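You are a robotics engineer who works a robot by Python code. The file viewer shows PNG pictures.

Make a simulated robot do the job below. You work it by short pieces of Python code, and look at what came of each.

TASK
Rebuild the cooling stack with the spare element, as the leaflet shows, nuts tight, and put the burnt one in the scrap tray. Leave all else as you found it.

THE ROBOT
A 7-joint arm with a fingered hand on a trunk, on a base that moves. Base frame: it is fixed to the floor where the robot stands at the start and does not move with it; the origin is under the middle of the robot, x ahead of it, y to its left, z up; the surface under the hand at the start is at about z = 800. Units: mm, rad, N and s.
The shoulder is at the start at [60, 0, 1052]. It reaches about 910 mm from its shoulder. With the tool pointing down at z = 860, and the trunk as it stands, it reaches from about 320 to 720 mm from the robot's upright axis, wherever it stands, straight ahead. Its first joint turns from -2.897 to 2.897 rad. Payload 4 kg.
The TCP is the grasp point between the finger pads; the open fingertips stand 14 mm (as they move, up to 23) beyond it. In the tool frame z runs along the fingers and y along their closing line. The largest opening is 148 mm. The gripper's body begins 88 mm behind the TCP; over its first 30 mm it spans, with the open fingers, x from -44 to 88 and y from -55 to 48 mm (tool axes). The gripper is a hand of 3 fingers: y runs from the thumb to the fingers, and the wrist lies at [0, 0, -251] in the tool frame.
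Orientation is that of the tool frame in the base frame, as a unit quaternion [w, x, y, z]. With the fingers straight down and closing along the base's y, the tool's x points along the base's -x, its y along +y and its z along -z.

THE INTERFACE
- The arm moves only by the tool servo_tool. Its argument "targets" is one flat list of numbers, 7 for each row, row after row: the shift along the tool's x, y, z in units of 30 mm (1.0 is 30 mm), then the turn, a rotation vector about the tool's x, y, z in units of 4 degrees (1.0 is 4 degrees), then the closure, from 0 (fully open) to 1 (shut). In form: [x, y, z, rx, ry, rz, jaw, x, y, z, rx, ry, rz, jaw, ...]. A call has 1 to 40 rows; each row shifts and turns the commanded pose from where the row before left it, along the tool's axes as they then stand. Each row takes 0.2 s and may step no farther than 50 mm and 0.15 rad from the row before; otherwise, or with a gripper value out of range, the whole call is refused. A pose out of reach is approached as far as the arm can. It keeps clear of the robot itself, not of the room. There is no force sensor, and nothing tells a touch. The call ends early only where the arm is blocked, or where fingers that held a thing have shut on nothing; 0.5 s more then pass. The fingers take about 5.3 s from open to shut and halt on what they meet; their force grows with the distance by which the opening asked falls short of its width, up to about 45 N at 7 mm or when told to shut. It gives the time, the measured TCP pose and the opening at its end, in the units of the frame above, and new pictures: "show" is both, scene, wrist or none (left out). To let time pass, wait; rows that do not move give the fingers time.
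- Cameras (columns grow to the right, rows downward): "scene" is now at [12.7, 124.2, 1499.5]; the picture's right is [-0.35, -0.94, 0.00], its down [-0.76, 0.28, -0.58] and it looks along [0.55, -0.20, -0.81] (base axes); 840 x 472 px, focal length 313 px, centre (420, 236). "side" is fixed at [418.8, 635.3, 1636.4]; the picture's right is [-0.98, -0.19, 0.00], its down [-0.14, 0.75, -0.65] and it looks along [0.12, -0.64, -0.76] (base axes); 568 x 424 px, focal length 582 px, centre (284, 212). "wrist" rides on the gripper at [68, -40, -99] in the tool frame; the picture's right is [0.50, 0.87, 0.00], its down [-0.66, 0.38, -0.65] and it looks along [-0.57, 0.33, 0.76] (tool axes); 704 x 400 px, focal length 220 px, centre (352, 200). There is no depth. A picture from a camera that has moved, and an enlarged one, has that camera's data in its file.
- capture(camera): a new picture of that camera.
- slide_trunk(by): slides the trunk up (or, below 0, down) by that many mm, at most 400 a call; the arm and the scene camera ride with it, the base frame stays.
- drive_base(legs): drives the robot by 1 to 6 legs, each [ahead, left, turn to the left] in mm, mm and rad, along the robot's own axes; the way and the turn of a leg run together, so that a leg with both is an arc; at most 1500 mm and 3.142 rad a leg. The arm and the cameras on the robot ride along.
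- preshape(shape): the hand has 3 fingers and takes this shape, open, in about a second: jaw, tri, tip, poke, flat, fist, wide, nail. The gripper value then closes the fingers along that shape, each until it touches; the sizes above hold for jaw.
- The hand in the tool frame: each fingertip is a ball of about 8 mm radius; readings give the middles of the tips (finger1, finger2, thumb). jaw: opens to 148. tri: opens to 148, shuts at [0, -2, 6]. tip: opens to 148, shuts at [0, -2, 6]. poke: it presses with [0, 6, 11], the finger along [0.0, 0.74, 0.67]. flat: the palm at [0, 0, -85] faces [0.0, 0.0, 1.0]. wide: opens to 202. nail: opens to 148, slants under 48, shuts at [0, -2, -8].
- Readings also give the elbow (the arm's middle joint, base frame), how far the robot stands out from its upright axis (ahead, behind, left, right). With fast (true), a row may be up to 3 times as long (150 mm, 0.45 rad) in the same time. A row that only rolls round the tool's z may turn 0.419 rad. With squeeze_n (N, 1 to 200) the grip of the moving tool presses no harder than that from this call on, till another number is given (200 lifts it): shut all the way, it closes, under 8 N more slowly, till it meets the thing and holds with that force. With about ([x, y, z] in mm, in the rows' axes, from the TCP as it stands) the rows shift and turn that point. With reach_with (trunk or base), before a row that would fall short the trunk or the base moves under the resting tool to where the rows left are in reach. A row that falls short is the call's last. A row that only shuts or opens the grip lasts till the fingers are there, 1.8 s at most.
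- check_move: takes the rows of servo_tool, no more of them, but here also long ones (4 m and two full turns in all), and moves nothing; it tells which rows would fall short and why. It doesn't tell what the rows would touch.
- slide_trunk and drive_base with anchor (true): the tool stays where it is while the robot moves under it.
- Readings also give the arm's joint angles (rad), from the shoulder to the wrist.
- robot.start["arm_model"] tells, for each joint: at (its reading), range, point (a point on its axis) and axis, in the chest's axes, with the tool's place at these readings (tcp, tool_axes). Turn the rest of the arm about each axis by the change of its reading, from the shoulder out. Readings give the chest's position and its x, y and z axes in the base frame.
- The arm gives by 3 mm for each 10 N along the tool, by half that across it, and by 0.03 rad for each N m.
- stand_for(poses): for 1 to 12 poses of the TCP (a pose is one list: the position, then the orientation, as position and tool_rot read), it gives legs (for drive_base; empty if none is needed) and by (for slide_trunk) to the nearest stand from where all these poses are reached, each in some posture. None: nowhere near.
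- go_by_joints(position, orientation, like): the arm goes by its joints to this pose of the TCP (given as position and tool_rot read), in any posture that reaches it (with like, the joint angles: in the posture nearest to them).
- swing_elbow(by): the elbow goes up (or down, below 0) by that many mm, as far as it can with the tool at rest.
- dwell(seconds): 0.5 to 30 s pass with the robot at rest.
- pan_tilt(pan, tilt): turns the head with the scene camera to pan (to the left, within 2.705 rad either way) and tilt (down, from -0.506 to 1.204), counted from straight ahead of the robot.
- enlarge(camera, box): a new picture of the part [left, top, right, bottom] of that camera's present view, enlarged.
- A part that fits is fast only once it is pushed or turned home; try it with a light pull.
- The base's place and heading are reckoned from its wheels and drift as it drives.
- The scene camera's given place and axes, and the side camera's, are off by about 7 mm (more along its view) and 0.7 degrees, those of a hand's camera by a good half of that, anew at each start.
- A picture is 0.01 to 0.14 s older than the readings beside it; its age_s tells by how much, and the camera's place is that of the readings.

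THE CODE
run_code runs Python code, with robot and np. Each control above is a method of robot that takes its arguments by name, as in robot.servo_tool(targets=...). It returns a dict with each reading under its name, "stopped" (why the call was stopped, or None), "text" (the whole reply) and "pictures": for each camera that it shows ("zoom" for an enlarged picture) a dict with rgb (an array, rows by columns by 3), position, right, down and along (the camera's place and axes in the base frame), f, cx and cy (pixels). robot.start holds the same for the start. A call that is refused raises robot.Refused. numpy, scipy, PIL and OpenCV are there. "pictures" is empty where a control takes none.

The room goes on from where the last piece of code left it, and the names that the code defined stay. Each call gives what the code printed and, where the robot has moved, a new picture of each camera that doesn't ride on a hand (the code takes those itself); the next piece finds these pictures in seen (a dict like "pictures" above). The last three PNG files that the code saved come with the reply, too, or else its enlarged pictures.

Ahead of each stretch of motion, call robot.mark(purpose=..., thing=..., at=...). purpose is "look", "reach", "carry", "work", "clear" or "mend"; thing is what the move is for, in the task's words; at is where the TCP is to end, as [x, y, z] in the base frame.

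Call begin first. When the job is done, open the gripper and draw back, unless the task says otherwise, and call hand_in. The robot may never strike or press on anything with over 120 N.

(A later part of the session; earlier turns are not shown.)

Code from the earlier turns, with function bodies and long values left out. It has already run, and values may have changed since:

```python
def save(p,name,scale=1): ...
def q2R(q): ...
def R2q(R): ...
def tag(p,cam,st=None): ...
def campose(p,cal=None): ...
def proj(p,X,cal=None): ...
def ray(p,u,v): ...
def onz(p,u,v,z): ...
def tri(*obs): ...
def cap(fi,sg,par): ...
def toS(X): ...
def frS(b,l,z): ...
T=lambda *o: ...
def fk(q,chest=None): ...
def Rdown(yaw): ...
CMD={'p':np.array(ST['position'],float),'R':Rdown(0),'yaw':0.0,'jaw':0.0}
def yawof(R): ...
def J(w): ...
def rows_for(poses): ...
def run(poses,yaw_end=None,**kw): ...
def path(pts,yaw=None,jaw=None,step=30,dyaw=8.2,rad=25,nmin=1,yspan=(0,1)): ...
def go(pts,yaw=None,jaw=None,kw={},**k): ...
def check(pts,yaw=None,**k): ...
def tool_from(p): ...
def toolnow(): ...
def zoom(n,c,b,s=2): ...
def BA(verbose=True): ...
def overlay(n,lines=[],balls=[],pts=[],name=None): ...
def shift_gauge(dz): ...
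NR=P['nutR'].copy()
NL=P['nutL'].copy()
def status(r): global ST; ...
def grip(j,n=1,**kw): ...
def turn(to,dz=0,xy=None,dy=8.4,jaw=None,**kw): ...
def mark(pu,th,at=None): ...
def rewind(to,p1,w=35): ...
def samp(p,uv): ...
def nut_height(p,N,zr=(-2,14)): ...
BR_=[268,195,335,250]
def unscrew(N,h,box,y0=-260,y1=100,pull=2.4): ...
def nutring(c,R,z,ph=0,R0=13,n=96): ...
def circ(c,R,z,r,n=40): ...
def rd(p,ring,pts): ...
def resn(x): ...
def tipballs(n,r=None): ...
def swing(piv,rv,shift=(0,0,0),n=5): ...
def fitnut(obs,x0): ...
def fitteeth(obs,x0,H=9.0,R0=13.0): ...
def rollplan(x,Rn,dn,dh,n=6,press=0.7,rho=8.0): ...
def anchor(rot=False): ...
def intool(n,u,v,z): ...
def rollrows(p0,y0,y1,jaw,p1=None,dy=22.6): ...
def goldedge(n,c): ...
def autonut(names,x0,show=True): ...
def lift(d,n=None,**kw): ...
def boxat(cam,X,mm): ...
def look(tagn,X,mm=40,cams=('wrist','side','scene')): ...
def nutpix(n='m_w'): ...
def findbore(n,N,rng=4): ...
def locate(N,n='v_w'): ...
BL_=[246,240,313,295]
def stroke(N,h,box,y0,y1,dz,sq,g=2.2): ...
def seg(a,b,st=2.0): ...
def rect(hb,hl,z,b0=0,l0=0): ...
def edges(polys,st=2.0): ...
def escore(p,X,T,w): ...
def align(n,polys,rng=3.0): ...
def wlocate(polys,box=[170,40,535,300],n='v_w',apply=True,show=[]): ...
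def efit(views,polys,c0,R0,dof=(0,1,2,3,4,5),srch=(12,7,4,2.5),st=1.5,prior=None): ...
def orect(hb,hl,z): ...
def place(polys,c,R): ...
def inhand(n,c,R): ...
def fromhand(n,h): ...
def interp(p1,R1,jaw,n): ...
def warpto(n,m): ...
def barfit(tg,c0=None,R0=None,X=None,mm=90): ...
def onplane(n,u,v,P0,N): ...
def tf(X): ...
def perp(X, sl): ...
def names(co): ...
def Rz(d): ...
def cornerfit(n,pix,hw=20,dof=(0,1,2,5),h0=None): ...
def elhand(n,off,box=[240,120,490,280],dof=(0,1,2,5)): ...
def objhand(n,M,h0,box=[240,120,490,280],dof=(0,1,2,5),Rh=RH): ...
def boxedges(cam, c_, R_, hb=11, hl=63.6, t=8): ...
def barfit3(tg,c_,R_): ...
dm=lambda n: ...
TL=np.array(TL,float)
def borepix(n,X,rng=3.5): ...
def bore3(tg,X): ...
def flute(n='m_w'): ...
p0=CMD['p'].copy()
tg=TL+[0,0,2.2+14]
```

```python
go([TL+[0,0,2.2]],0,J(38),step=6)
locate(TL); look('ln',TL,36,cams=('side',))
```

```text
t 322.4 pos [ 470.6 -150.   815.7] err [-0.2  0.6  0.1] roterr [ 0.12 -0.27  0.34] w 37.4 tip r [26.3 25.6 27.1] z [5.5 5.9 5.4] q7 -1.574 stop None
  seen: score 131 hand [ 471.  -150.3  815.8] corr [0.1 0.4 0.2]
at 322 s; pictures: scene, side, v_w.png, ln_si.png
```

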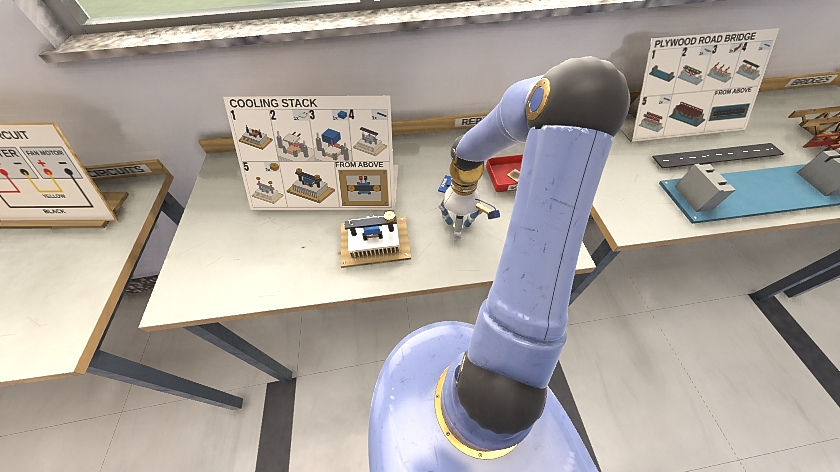

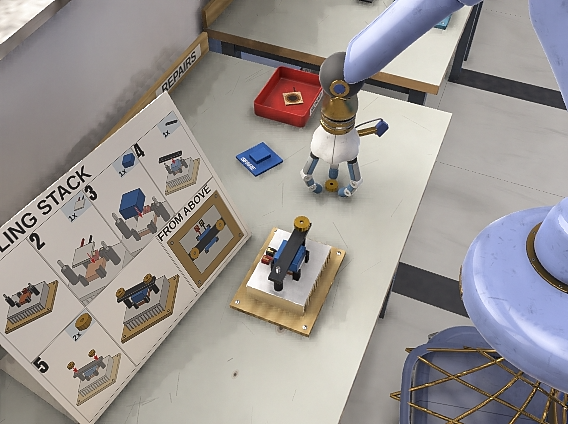

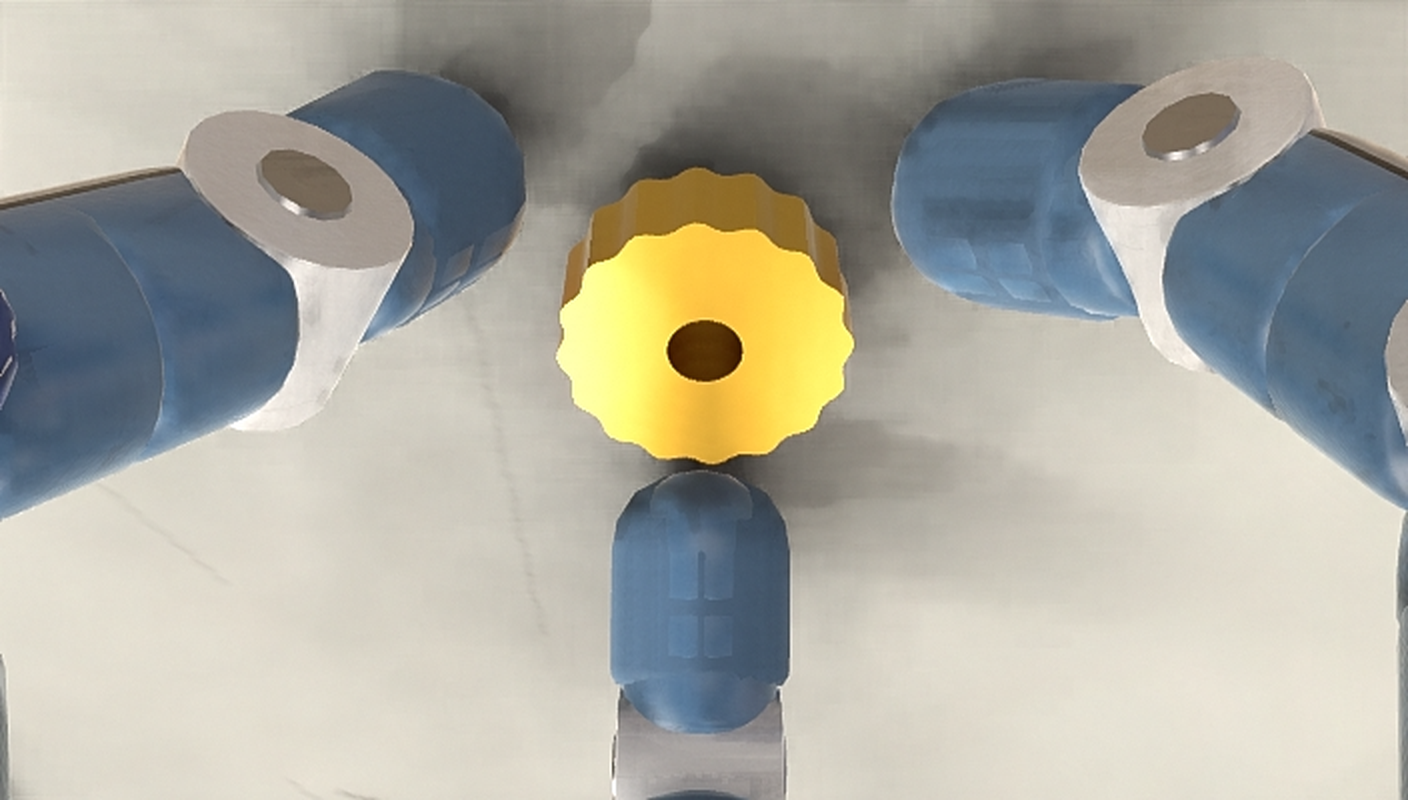

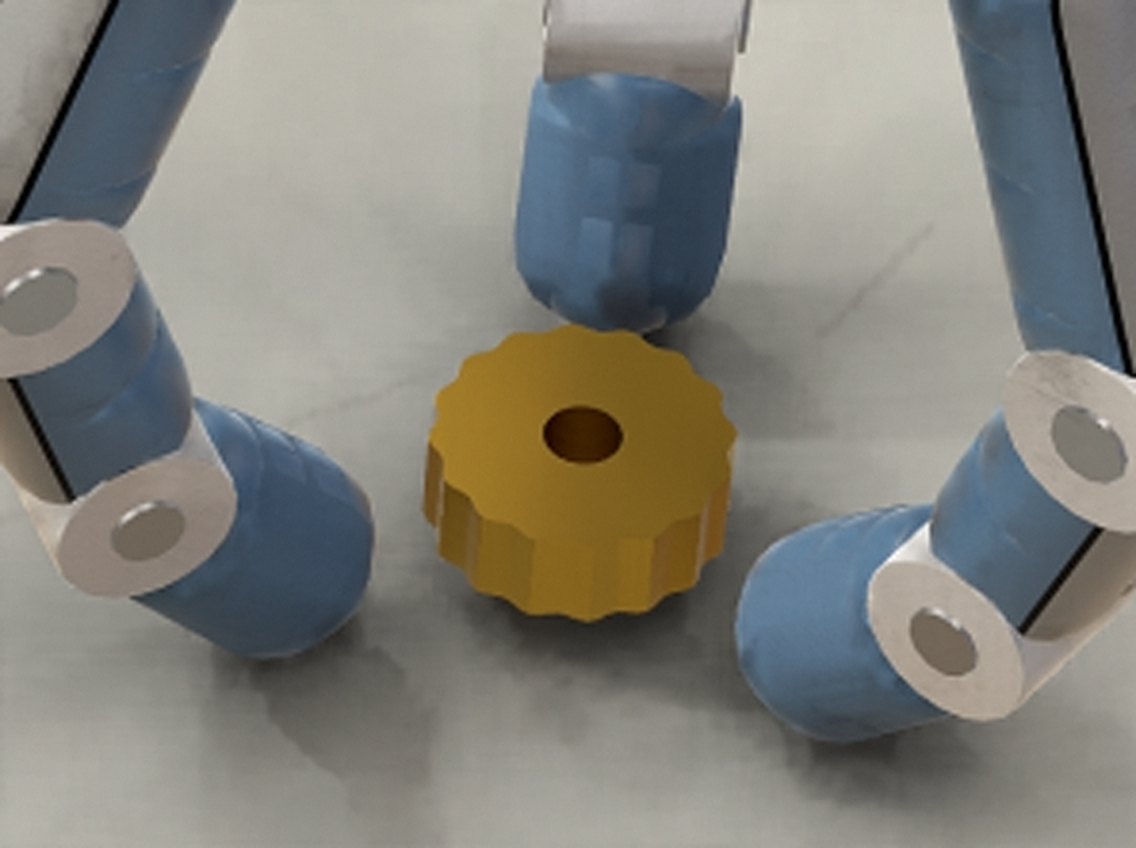

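```python
tg=TL+[0,0,2.1]
run([(tg,CMD['R'],J(8))]*2,squeeze_n=8)
flute(); print(nutpix())
mark('carry','left nut',NL+[0,0,6.0])
lift(10,4)
flute(); print(nutpix()); look('ln',TL+[0,0,10],36,cams=('side',))
x,R=autonut(['m_w','ln_si'],np.r_[TL+[0,0,10],0,0])
```

```text
t 323.9 pos [ 471.5 -150.9  815.6] err [ 0.6 -0.3  0.1] roterr [ 0.08 -0.3   0.35] w 19.0 tip r [17.1 19.9 16.9] z [5.8 5.8 6.2] q7 -1.576 stop None
  bore in hand [-1.   1.7] base [1.  1.7] flute phase -10.4 amp 9.0
[720.7 343.4 238.7]
t 325.0 pos [ 471.8 -151.7  824.6] err [ 0.9 -1.1 -0.9] roterr [ 0.1  -0.37  0.41] w 21.0 tip r [17.7 19.7 15.5] z [4.6 5.1 4.6] q7 -1.585 stop None
  bore in hand [-1.8  1.8] base [1.8 1.9] flute phase -9.8 amp 13.7
[720.7 349.9 236.7]
top [ 472.1 -149.4  823.7] axis [-0.011  0.018  1.   ] tilt 1.2 phase 11.1 foot [ 472.2 -149.6  809.7] from tcp [ 0.3  2.3 -1. ] inl 0.37
 tips in nut frame (r,z) [(16.9, -3.4), (18.5, -4.1), (17.8, -4.0)]
at 325 s; pictures: scene, side, m_w.png, ln_si.png
```

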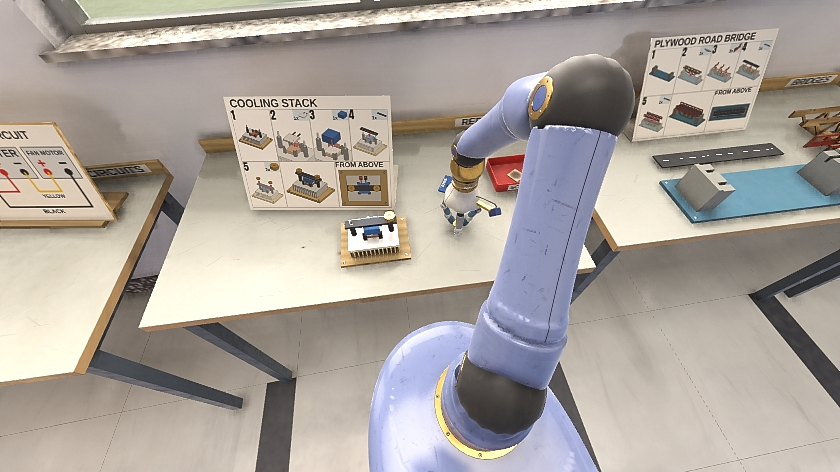

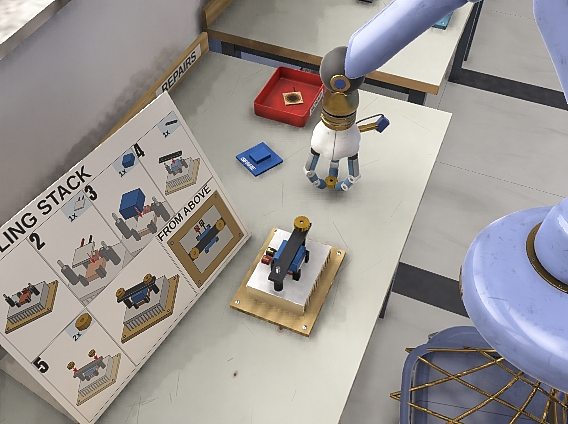

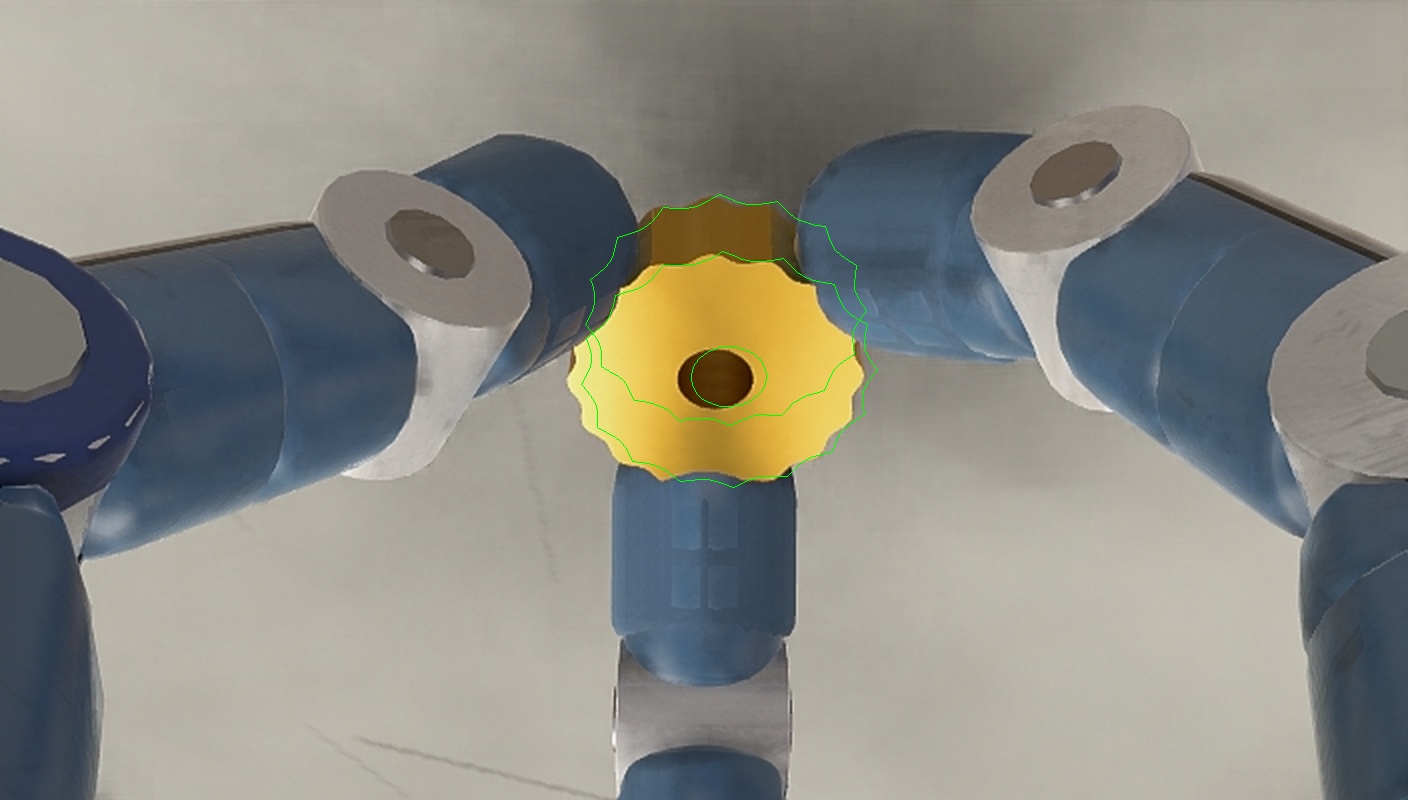

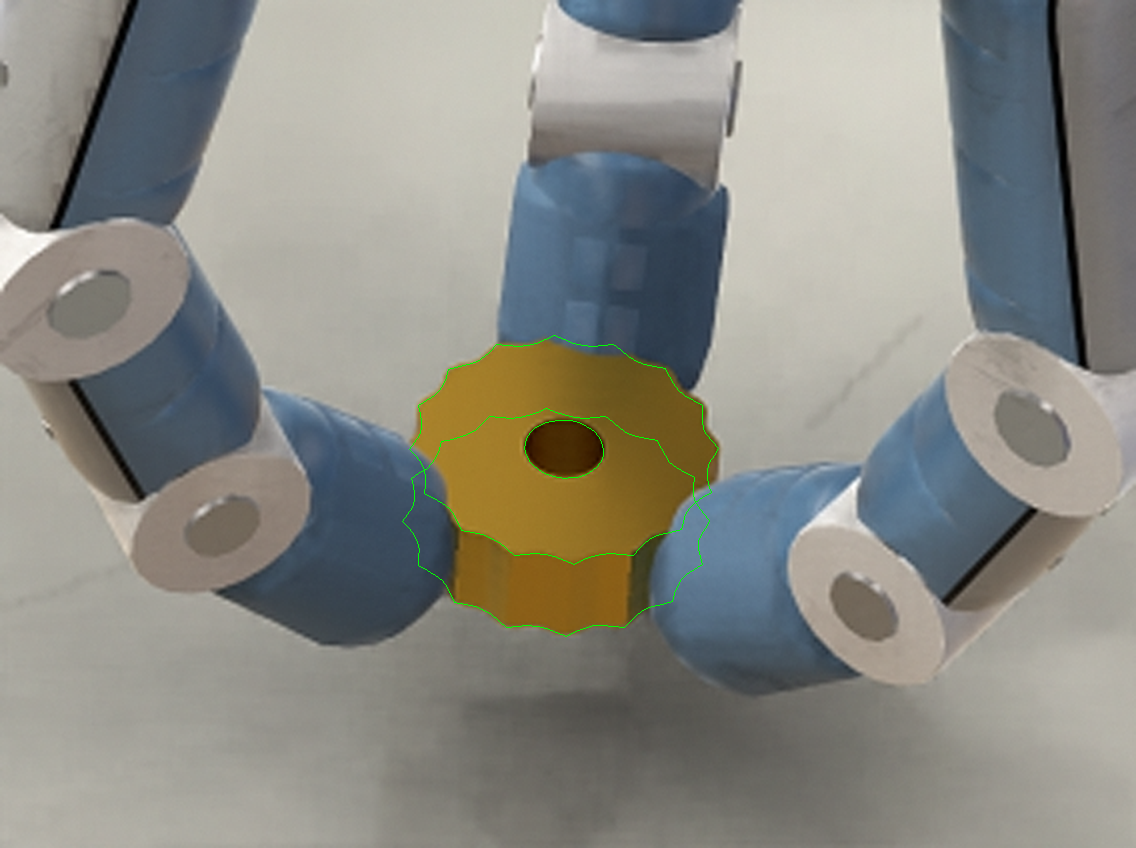

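```python
off=Rdown(116)@np.array([-1.0,1.3,0]); tg=np.array([NL[0],NL[1],920.5])-off
go([[TL[0]+4,TL[1]+25,940],[tg[0],tg[1],940],tg],116,None,step=24,rad=45,yspan=(0.05,0.9))
flute(); print(nutpix())
Y=bore3('b3',np.array([NL[0],NL[1],919.0]))
print('stud',NL[:2],'diff',(Y-NL).round(2))
```

```text
t 329.6 pos [523.5 121.3 920.7] err [-1.6 -0.   0.2] roterr [ 0.21 -0.1   0.36] w 20.5 tip r [17.7 19.7 16. ] z [4.6 5.1 5.7] q7 -2.841 stop None
  bore in hand [-1.6  2. ] base [-2.5  0.5] flute phase -8.9 amp 9.4
[715.6 351.9 238. ]
  bore [522.69 121.8  918.85] S [ -0.8  48.  918.8] [0.06, 0.06] 248 250
stud [523.499 121.596] diff [-0.81  0.2  16.98]
at 330 s; pictures: scene, side, m_w.png, b3_si.png, b3_sc.png
```

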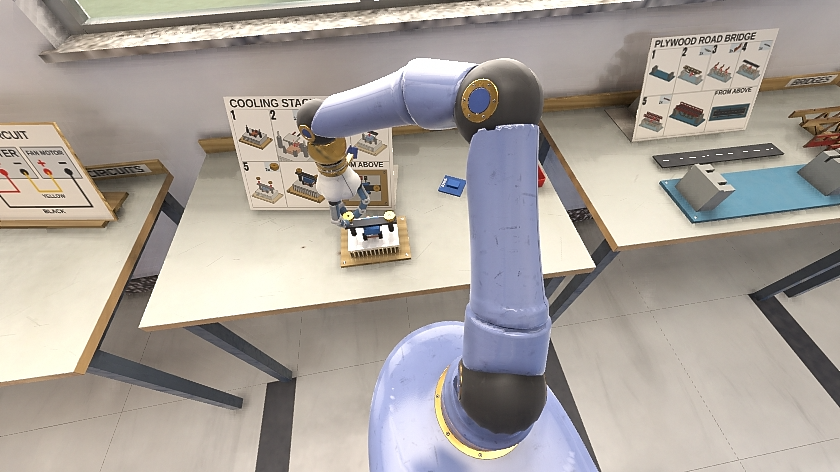

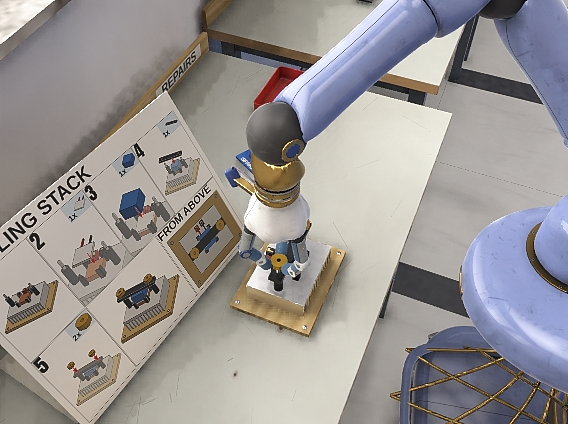

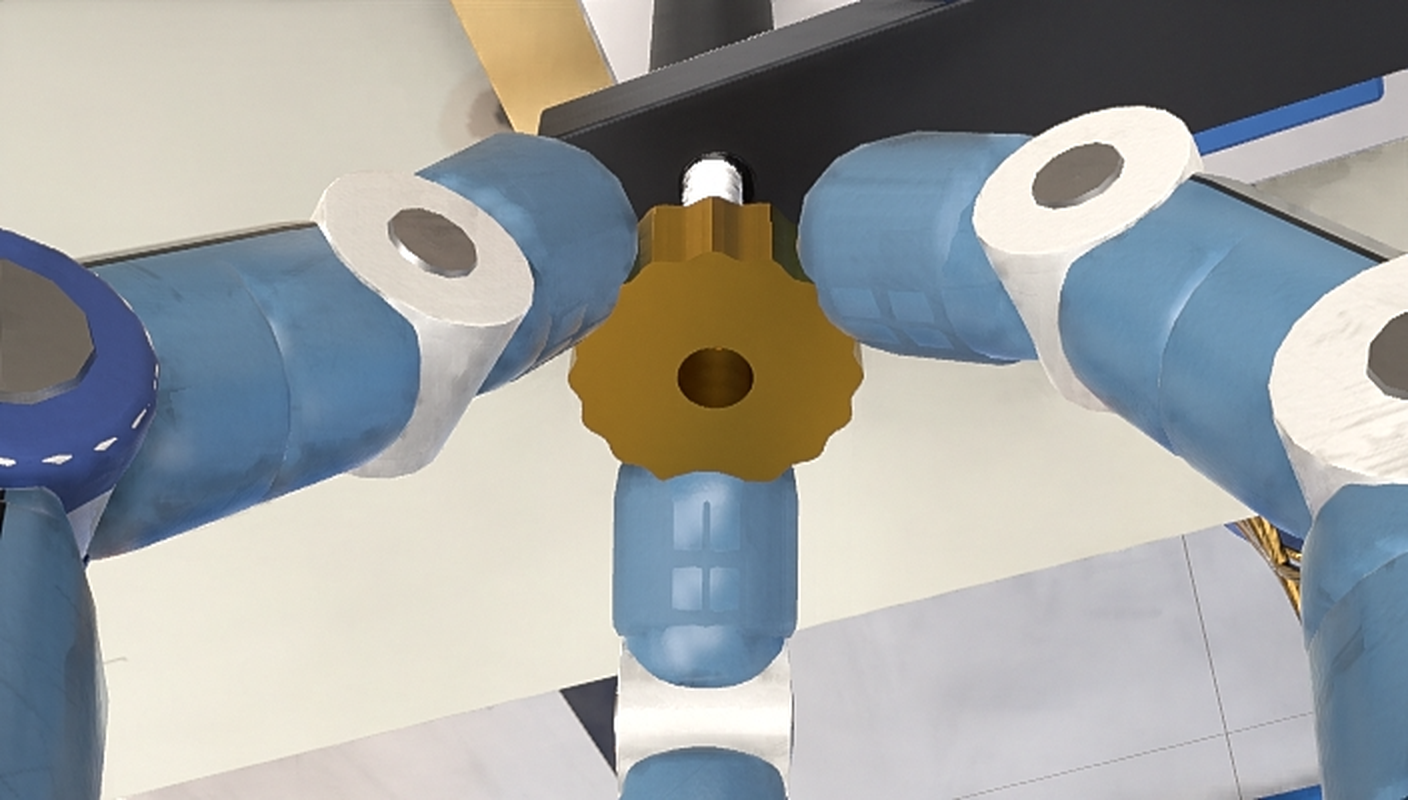

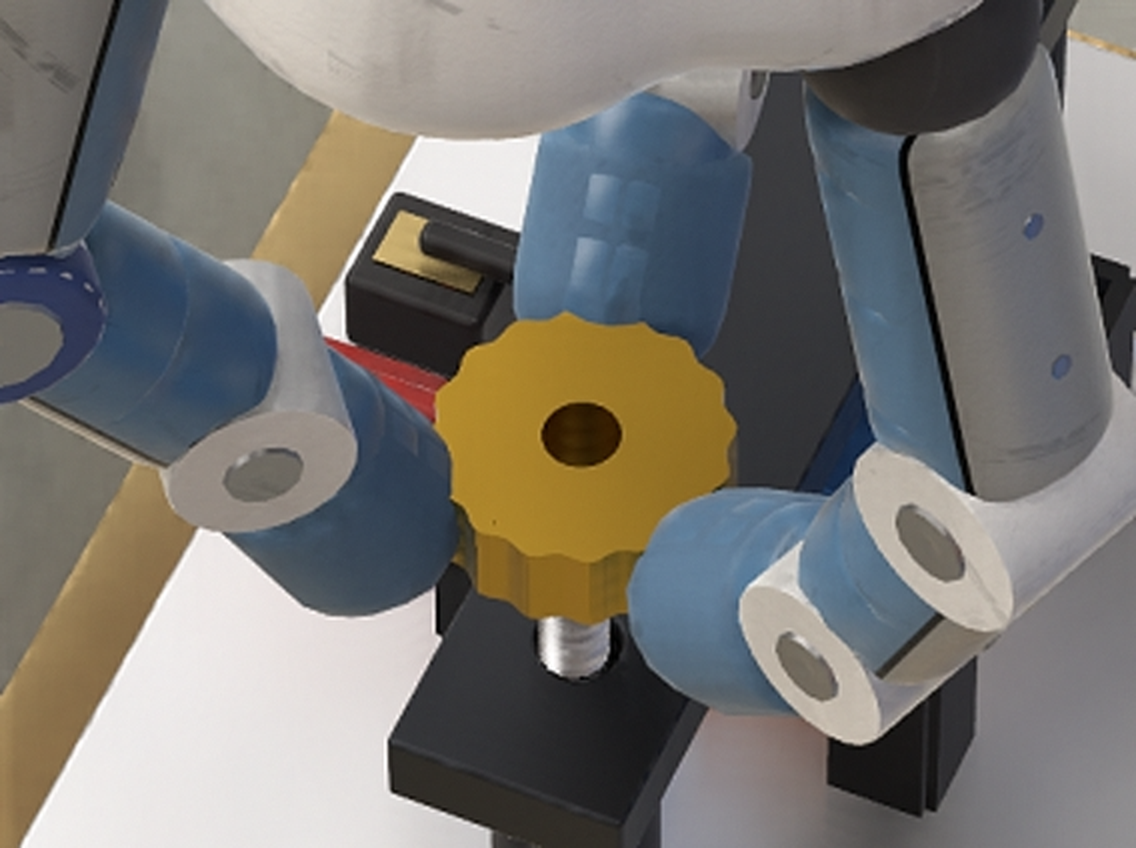

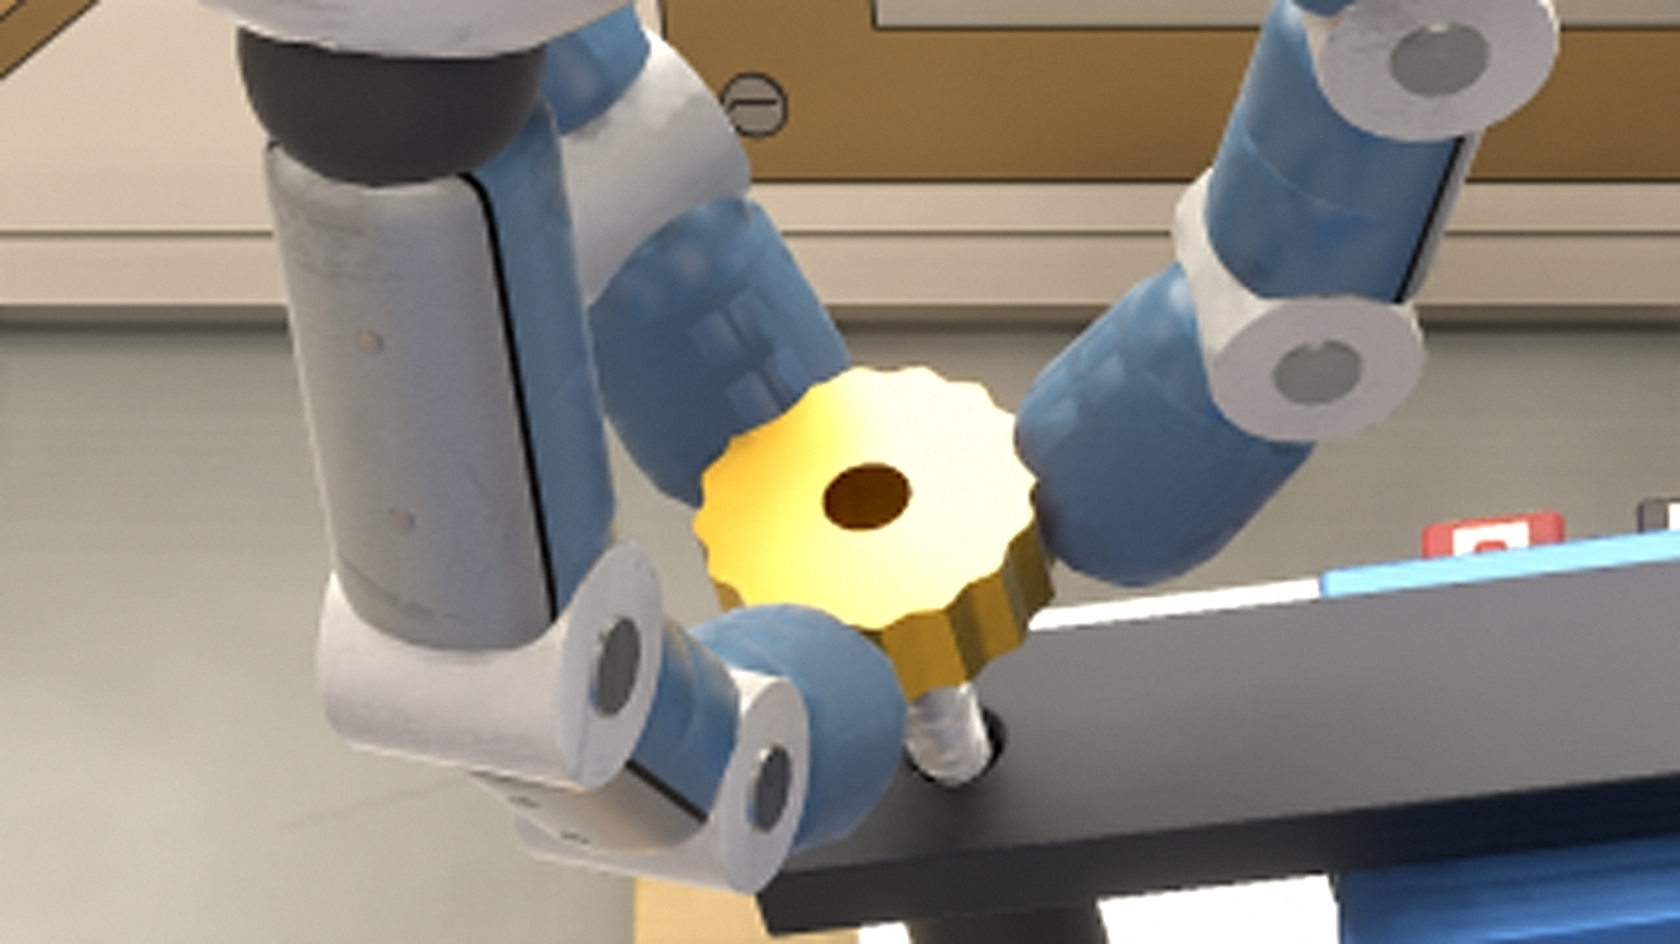

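```python
x,R=autonut(['b3_si','b3_sc'],np.r_[Y,0,0],show=False)
lift([0.62,-0.15,-4.5],3)
Y=bore3('b3',np.array([NL[0],NL[1],914.4])); print('diff',(Y-NL).round(2))
x,R=autonut(['b3_si'],np.r_[Y,0,0],show=False); flute()
```

```text
top [522.8 122.2 919.1] axis [0.078 0.071 0.994] tilt 6.0 phase 11.7 foot [521.7 121.2 905.1] from tcp [-0.7  1.  -1.6] inl 0.29
 tips in nut frame (r,z) [(18.3, -4.5), (18.5, -3.9), (16.6, -2.4)]
t 330.5 pos [524.2 121.5 916.5] err [-1.5  0.3  0.5] roterr [ 0.2  -0.22  0.27] w 20.5 tip r [17.7 19.7 16. ] z [4.6 5.1 5.7] q7 -2.836 stop None
  bore [523.59 121.81 913.97] S [  0.1  48.3 914. ] [0.03, 0.03] 250 250
diff [ 0.09  0.22 12.1 ]
top [521.6 130.7 926.9] axis [-0.009 -0.042  0.999] tilt 2.5 phase 14.8 foot [521.7 131.3 912.9] from tcp [-2.6  9.2 10.4] inl 0.56
 tips in nut frame (r,z) [(27.4, -13.9), (13.4, -15.5), (17.2, -16.1)]
  bore in hand [-1.8  1.7] base [-2.3  0.9] flute phase -9.1 amp 7.6
at 331 s; pictures: scene, side, b3_si.png, b3_sc.png, m_w.png
```

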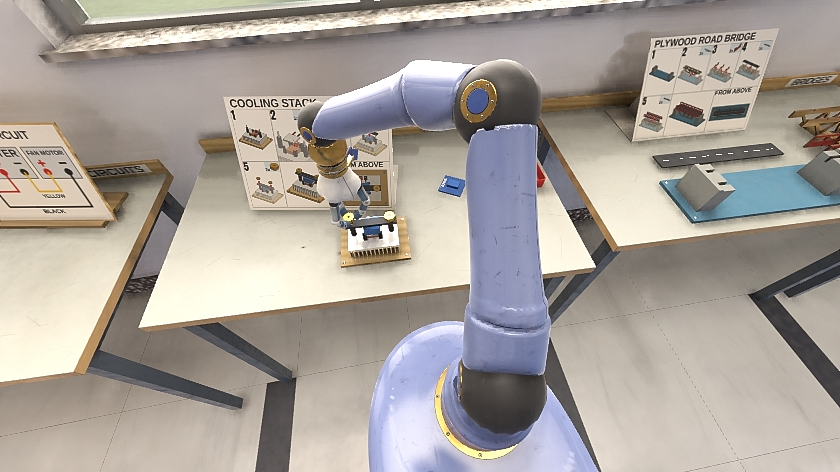

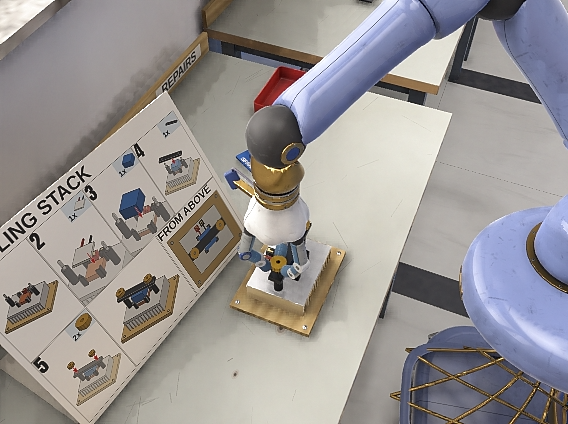

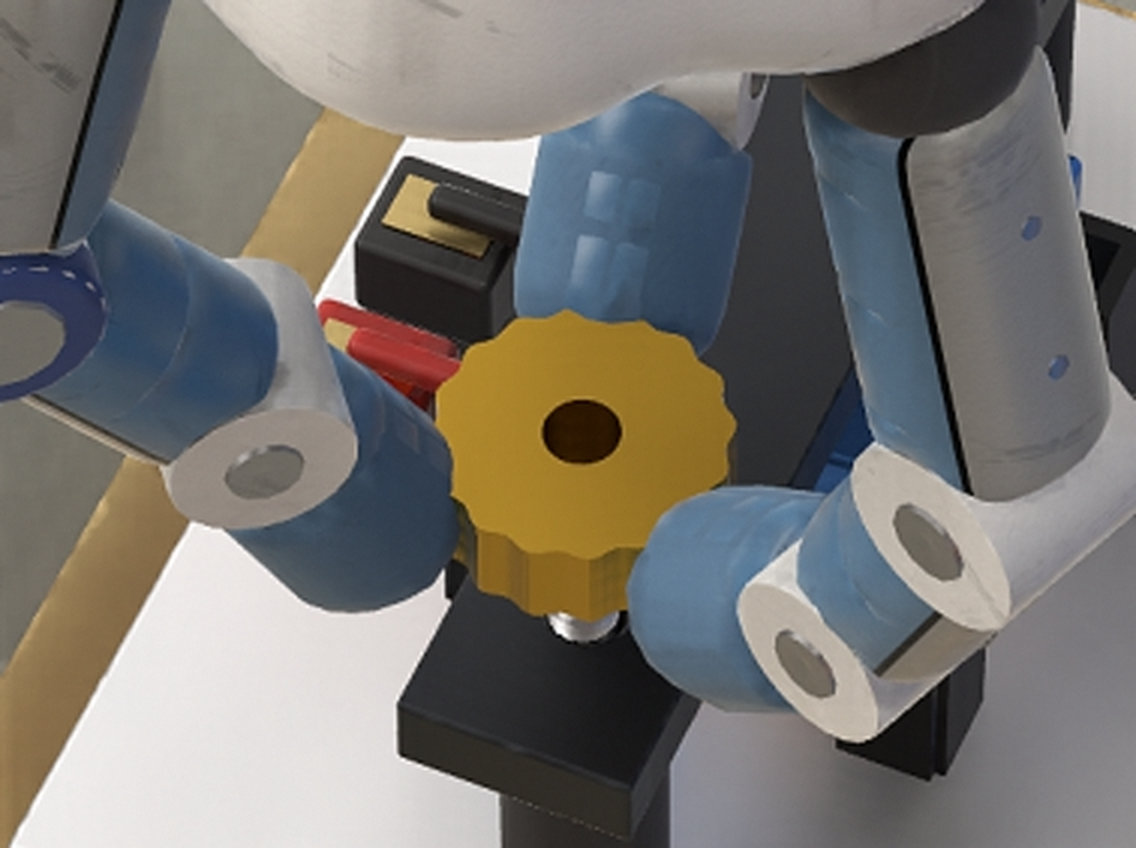

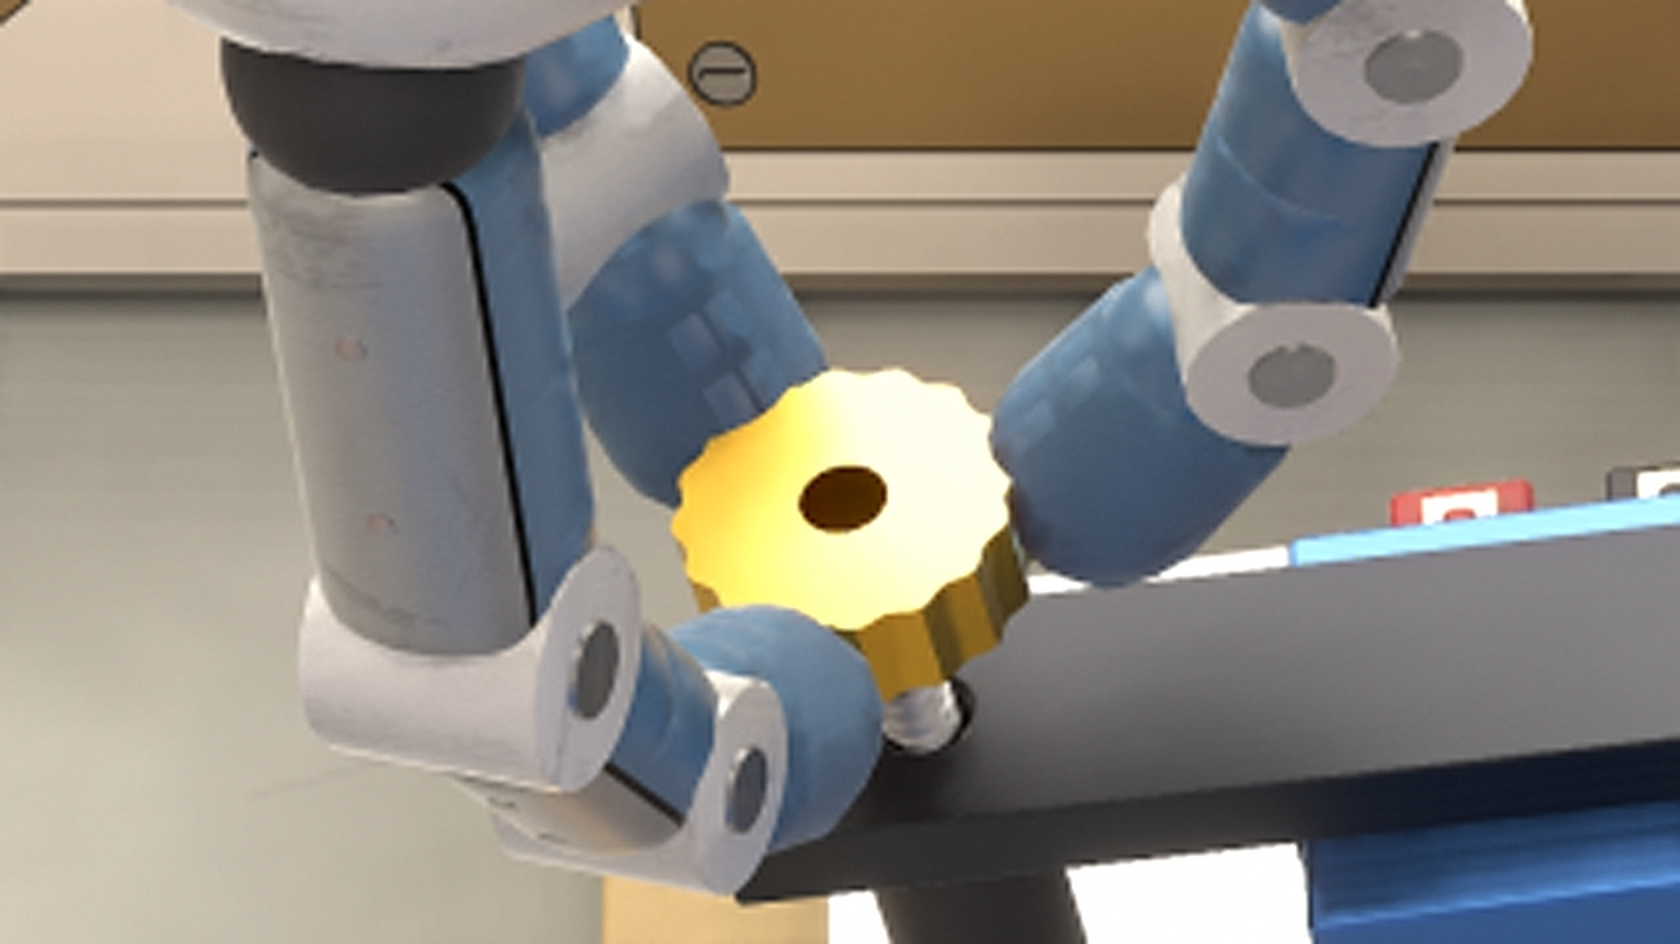

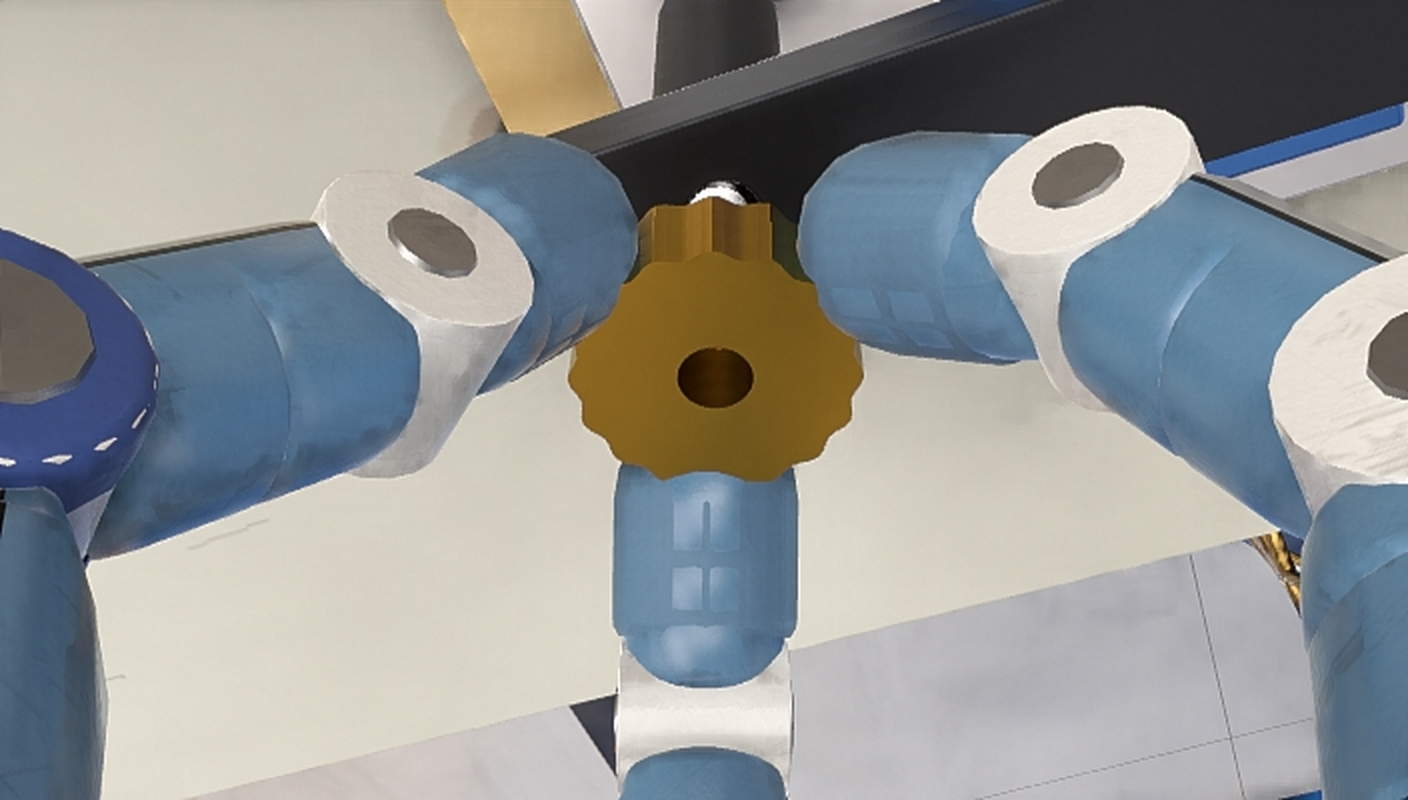

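```python
lift([-0.1,-0.2,-8.6],6)
Y=bore3('b3',np.array([NL[0],NL[1],905.6])); print('diff',(Y-NL).round(2))
print(nut_height(zoom('v_si','side',BL_),NL)); flute(); print(CMD['p'])
```

```text
t 332.2 pos [527.2 123.  908.3] err [1.6 2.  0.9] roterr [ 0.29 -0.09  0.23] w 19.9 tip r [18.2 19.2 15.9] z [6.  4.4 5.5] q7 -2.82 stop None
  bore [523.37 121.61 906.48] S [ -0.1  48.  906.5] [0.1, 0.1] 236 250
diff [-0.13  0.01  4.61]
[137.71   4.7    0.  ]
  bore in hand [-1.3  2.7] base [-3. -0.] flute phase 10.7 amp 4.8
[525.626 120.917 907.4  ]
at 332 s; pictures: scene, side, b3_sc.png, v_si.png, m_w.png
```

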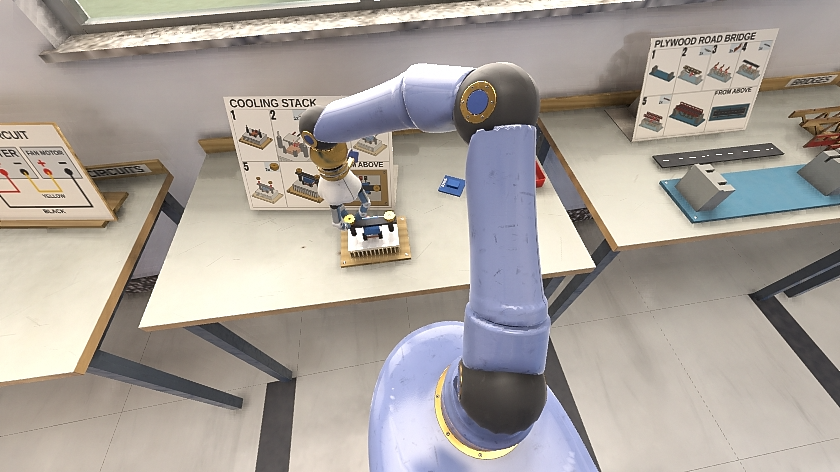

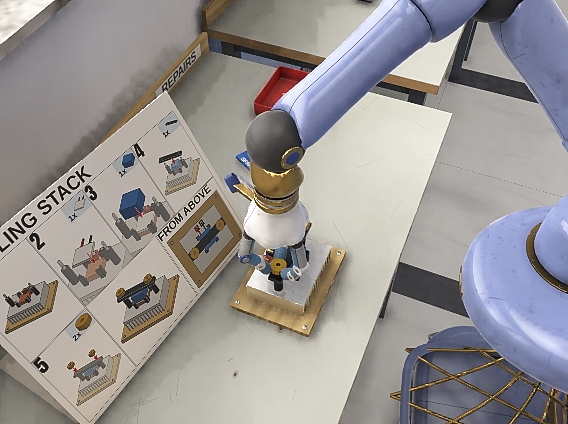

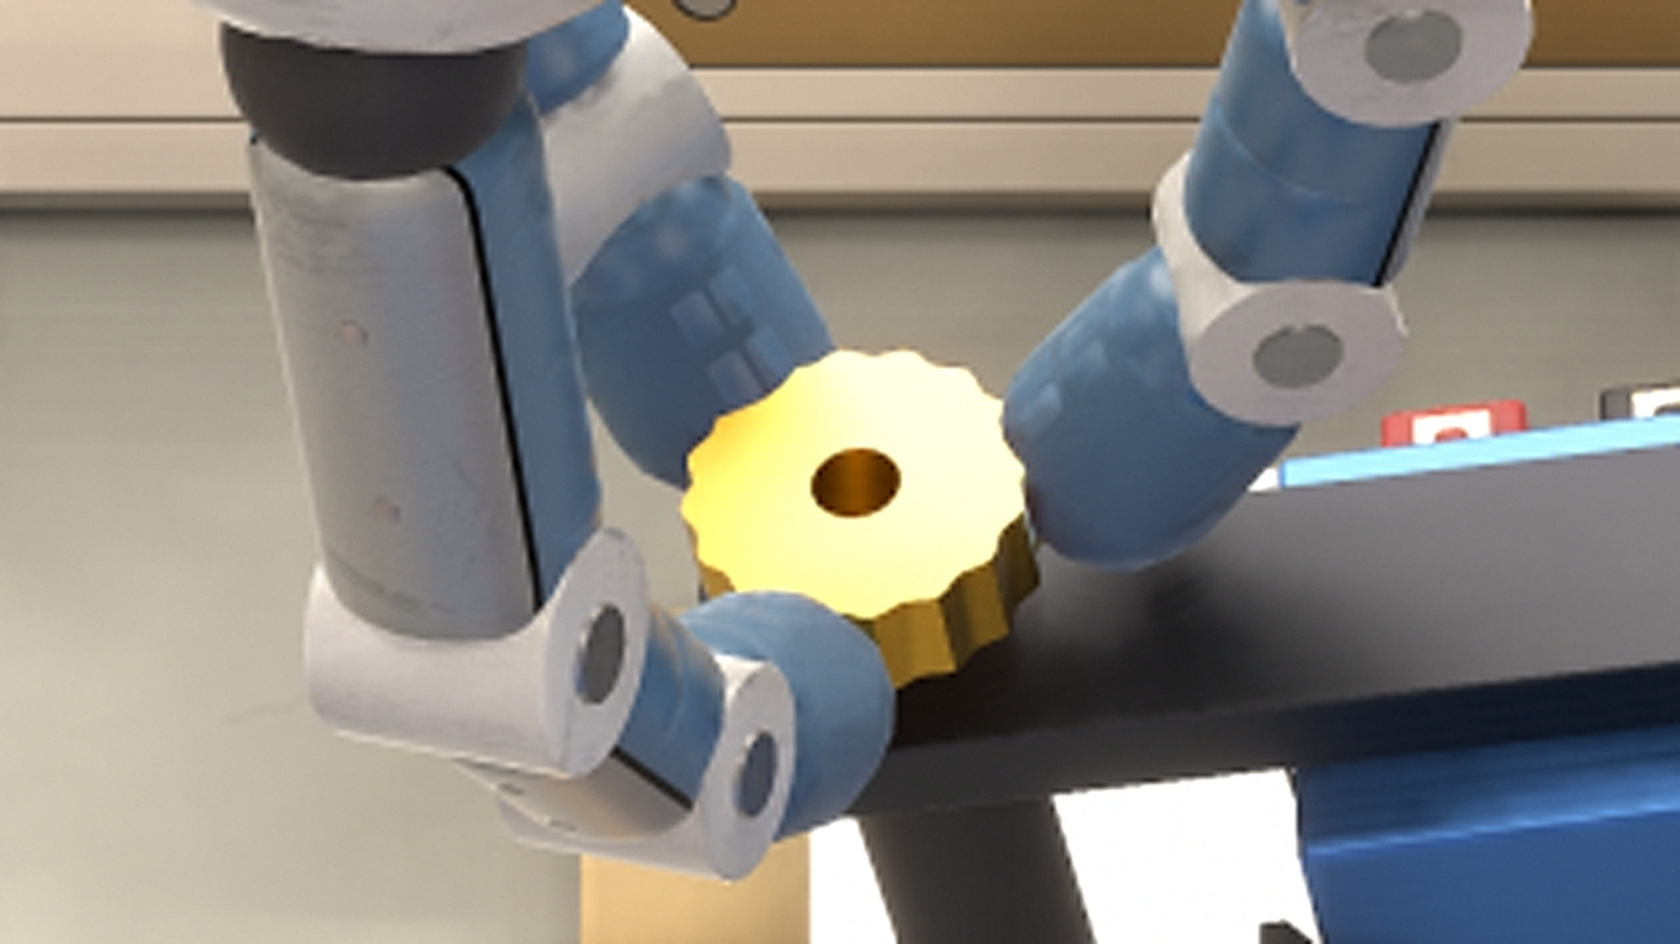

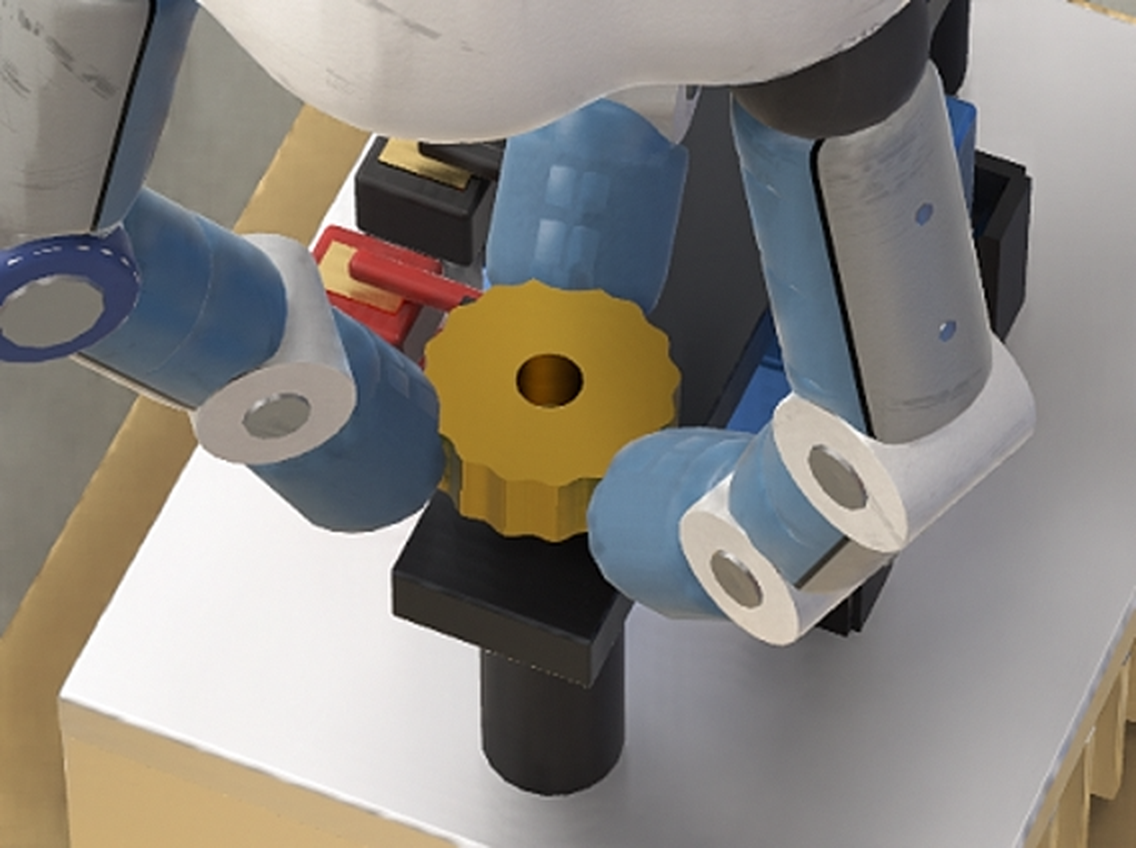

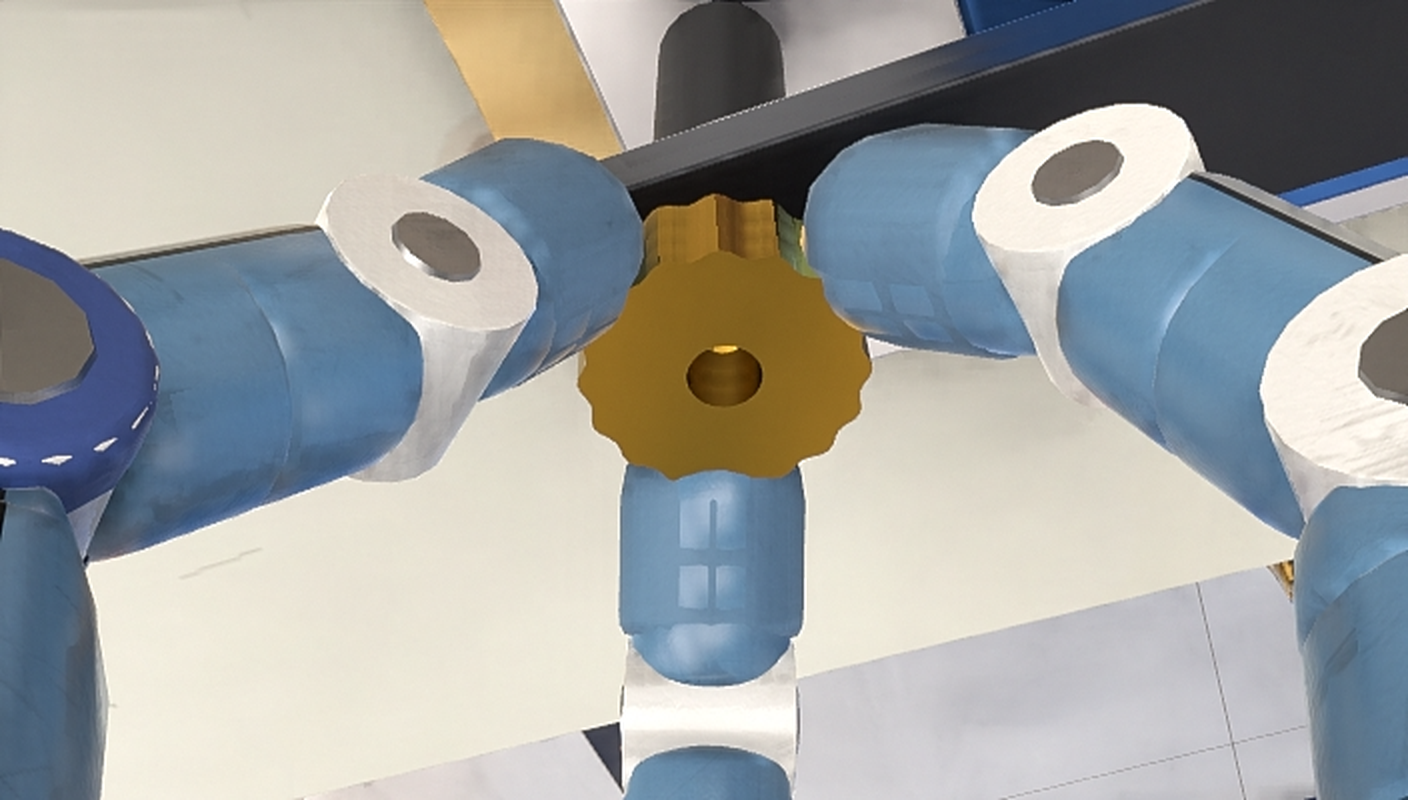

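```python
xy=CMD['p'][:2]+[-2.2,0.2]
mark('work','left nut',[xy[0],xy[1],CMD['p'][2]-1.0])
turn(-4,-0.4,xy,squeeze_n=12)
print(nut_height(zoom('v_si','side',BL_),NL)); flute()
```

```text
t 335.6 pos [521.1 120.3 906.5] err [-2.3 -0.8 -0.5] roterr [ 0.03 -0.19  0.17] w 19.3 tip r [16.8 19.8 15.9] z [6.4 3.8 6. ] q7 -0.993 stop None
[131.32   3.25   0.  ]
  bore in hand [-1.2  1.3] base [1.2 1.3] flute phase -8.7 amp 6.2
at 336 s; pictures: scene, side, v_si.png, m_w.png
```

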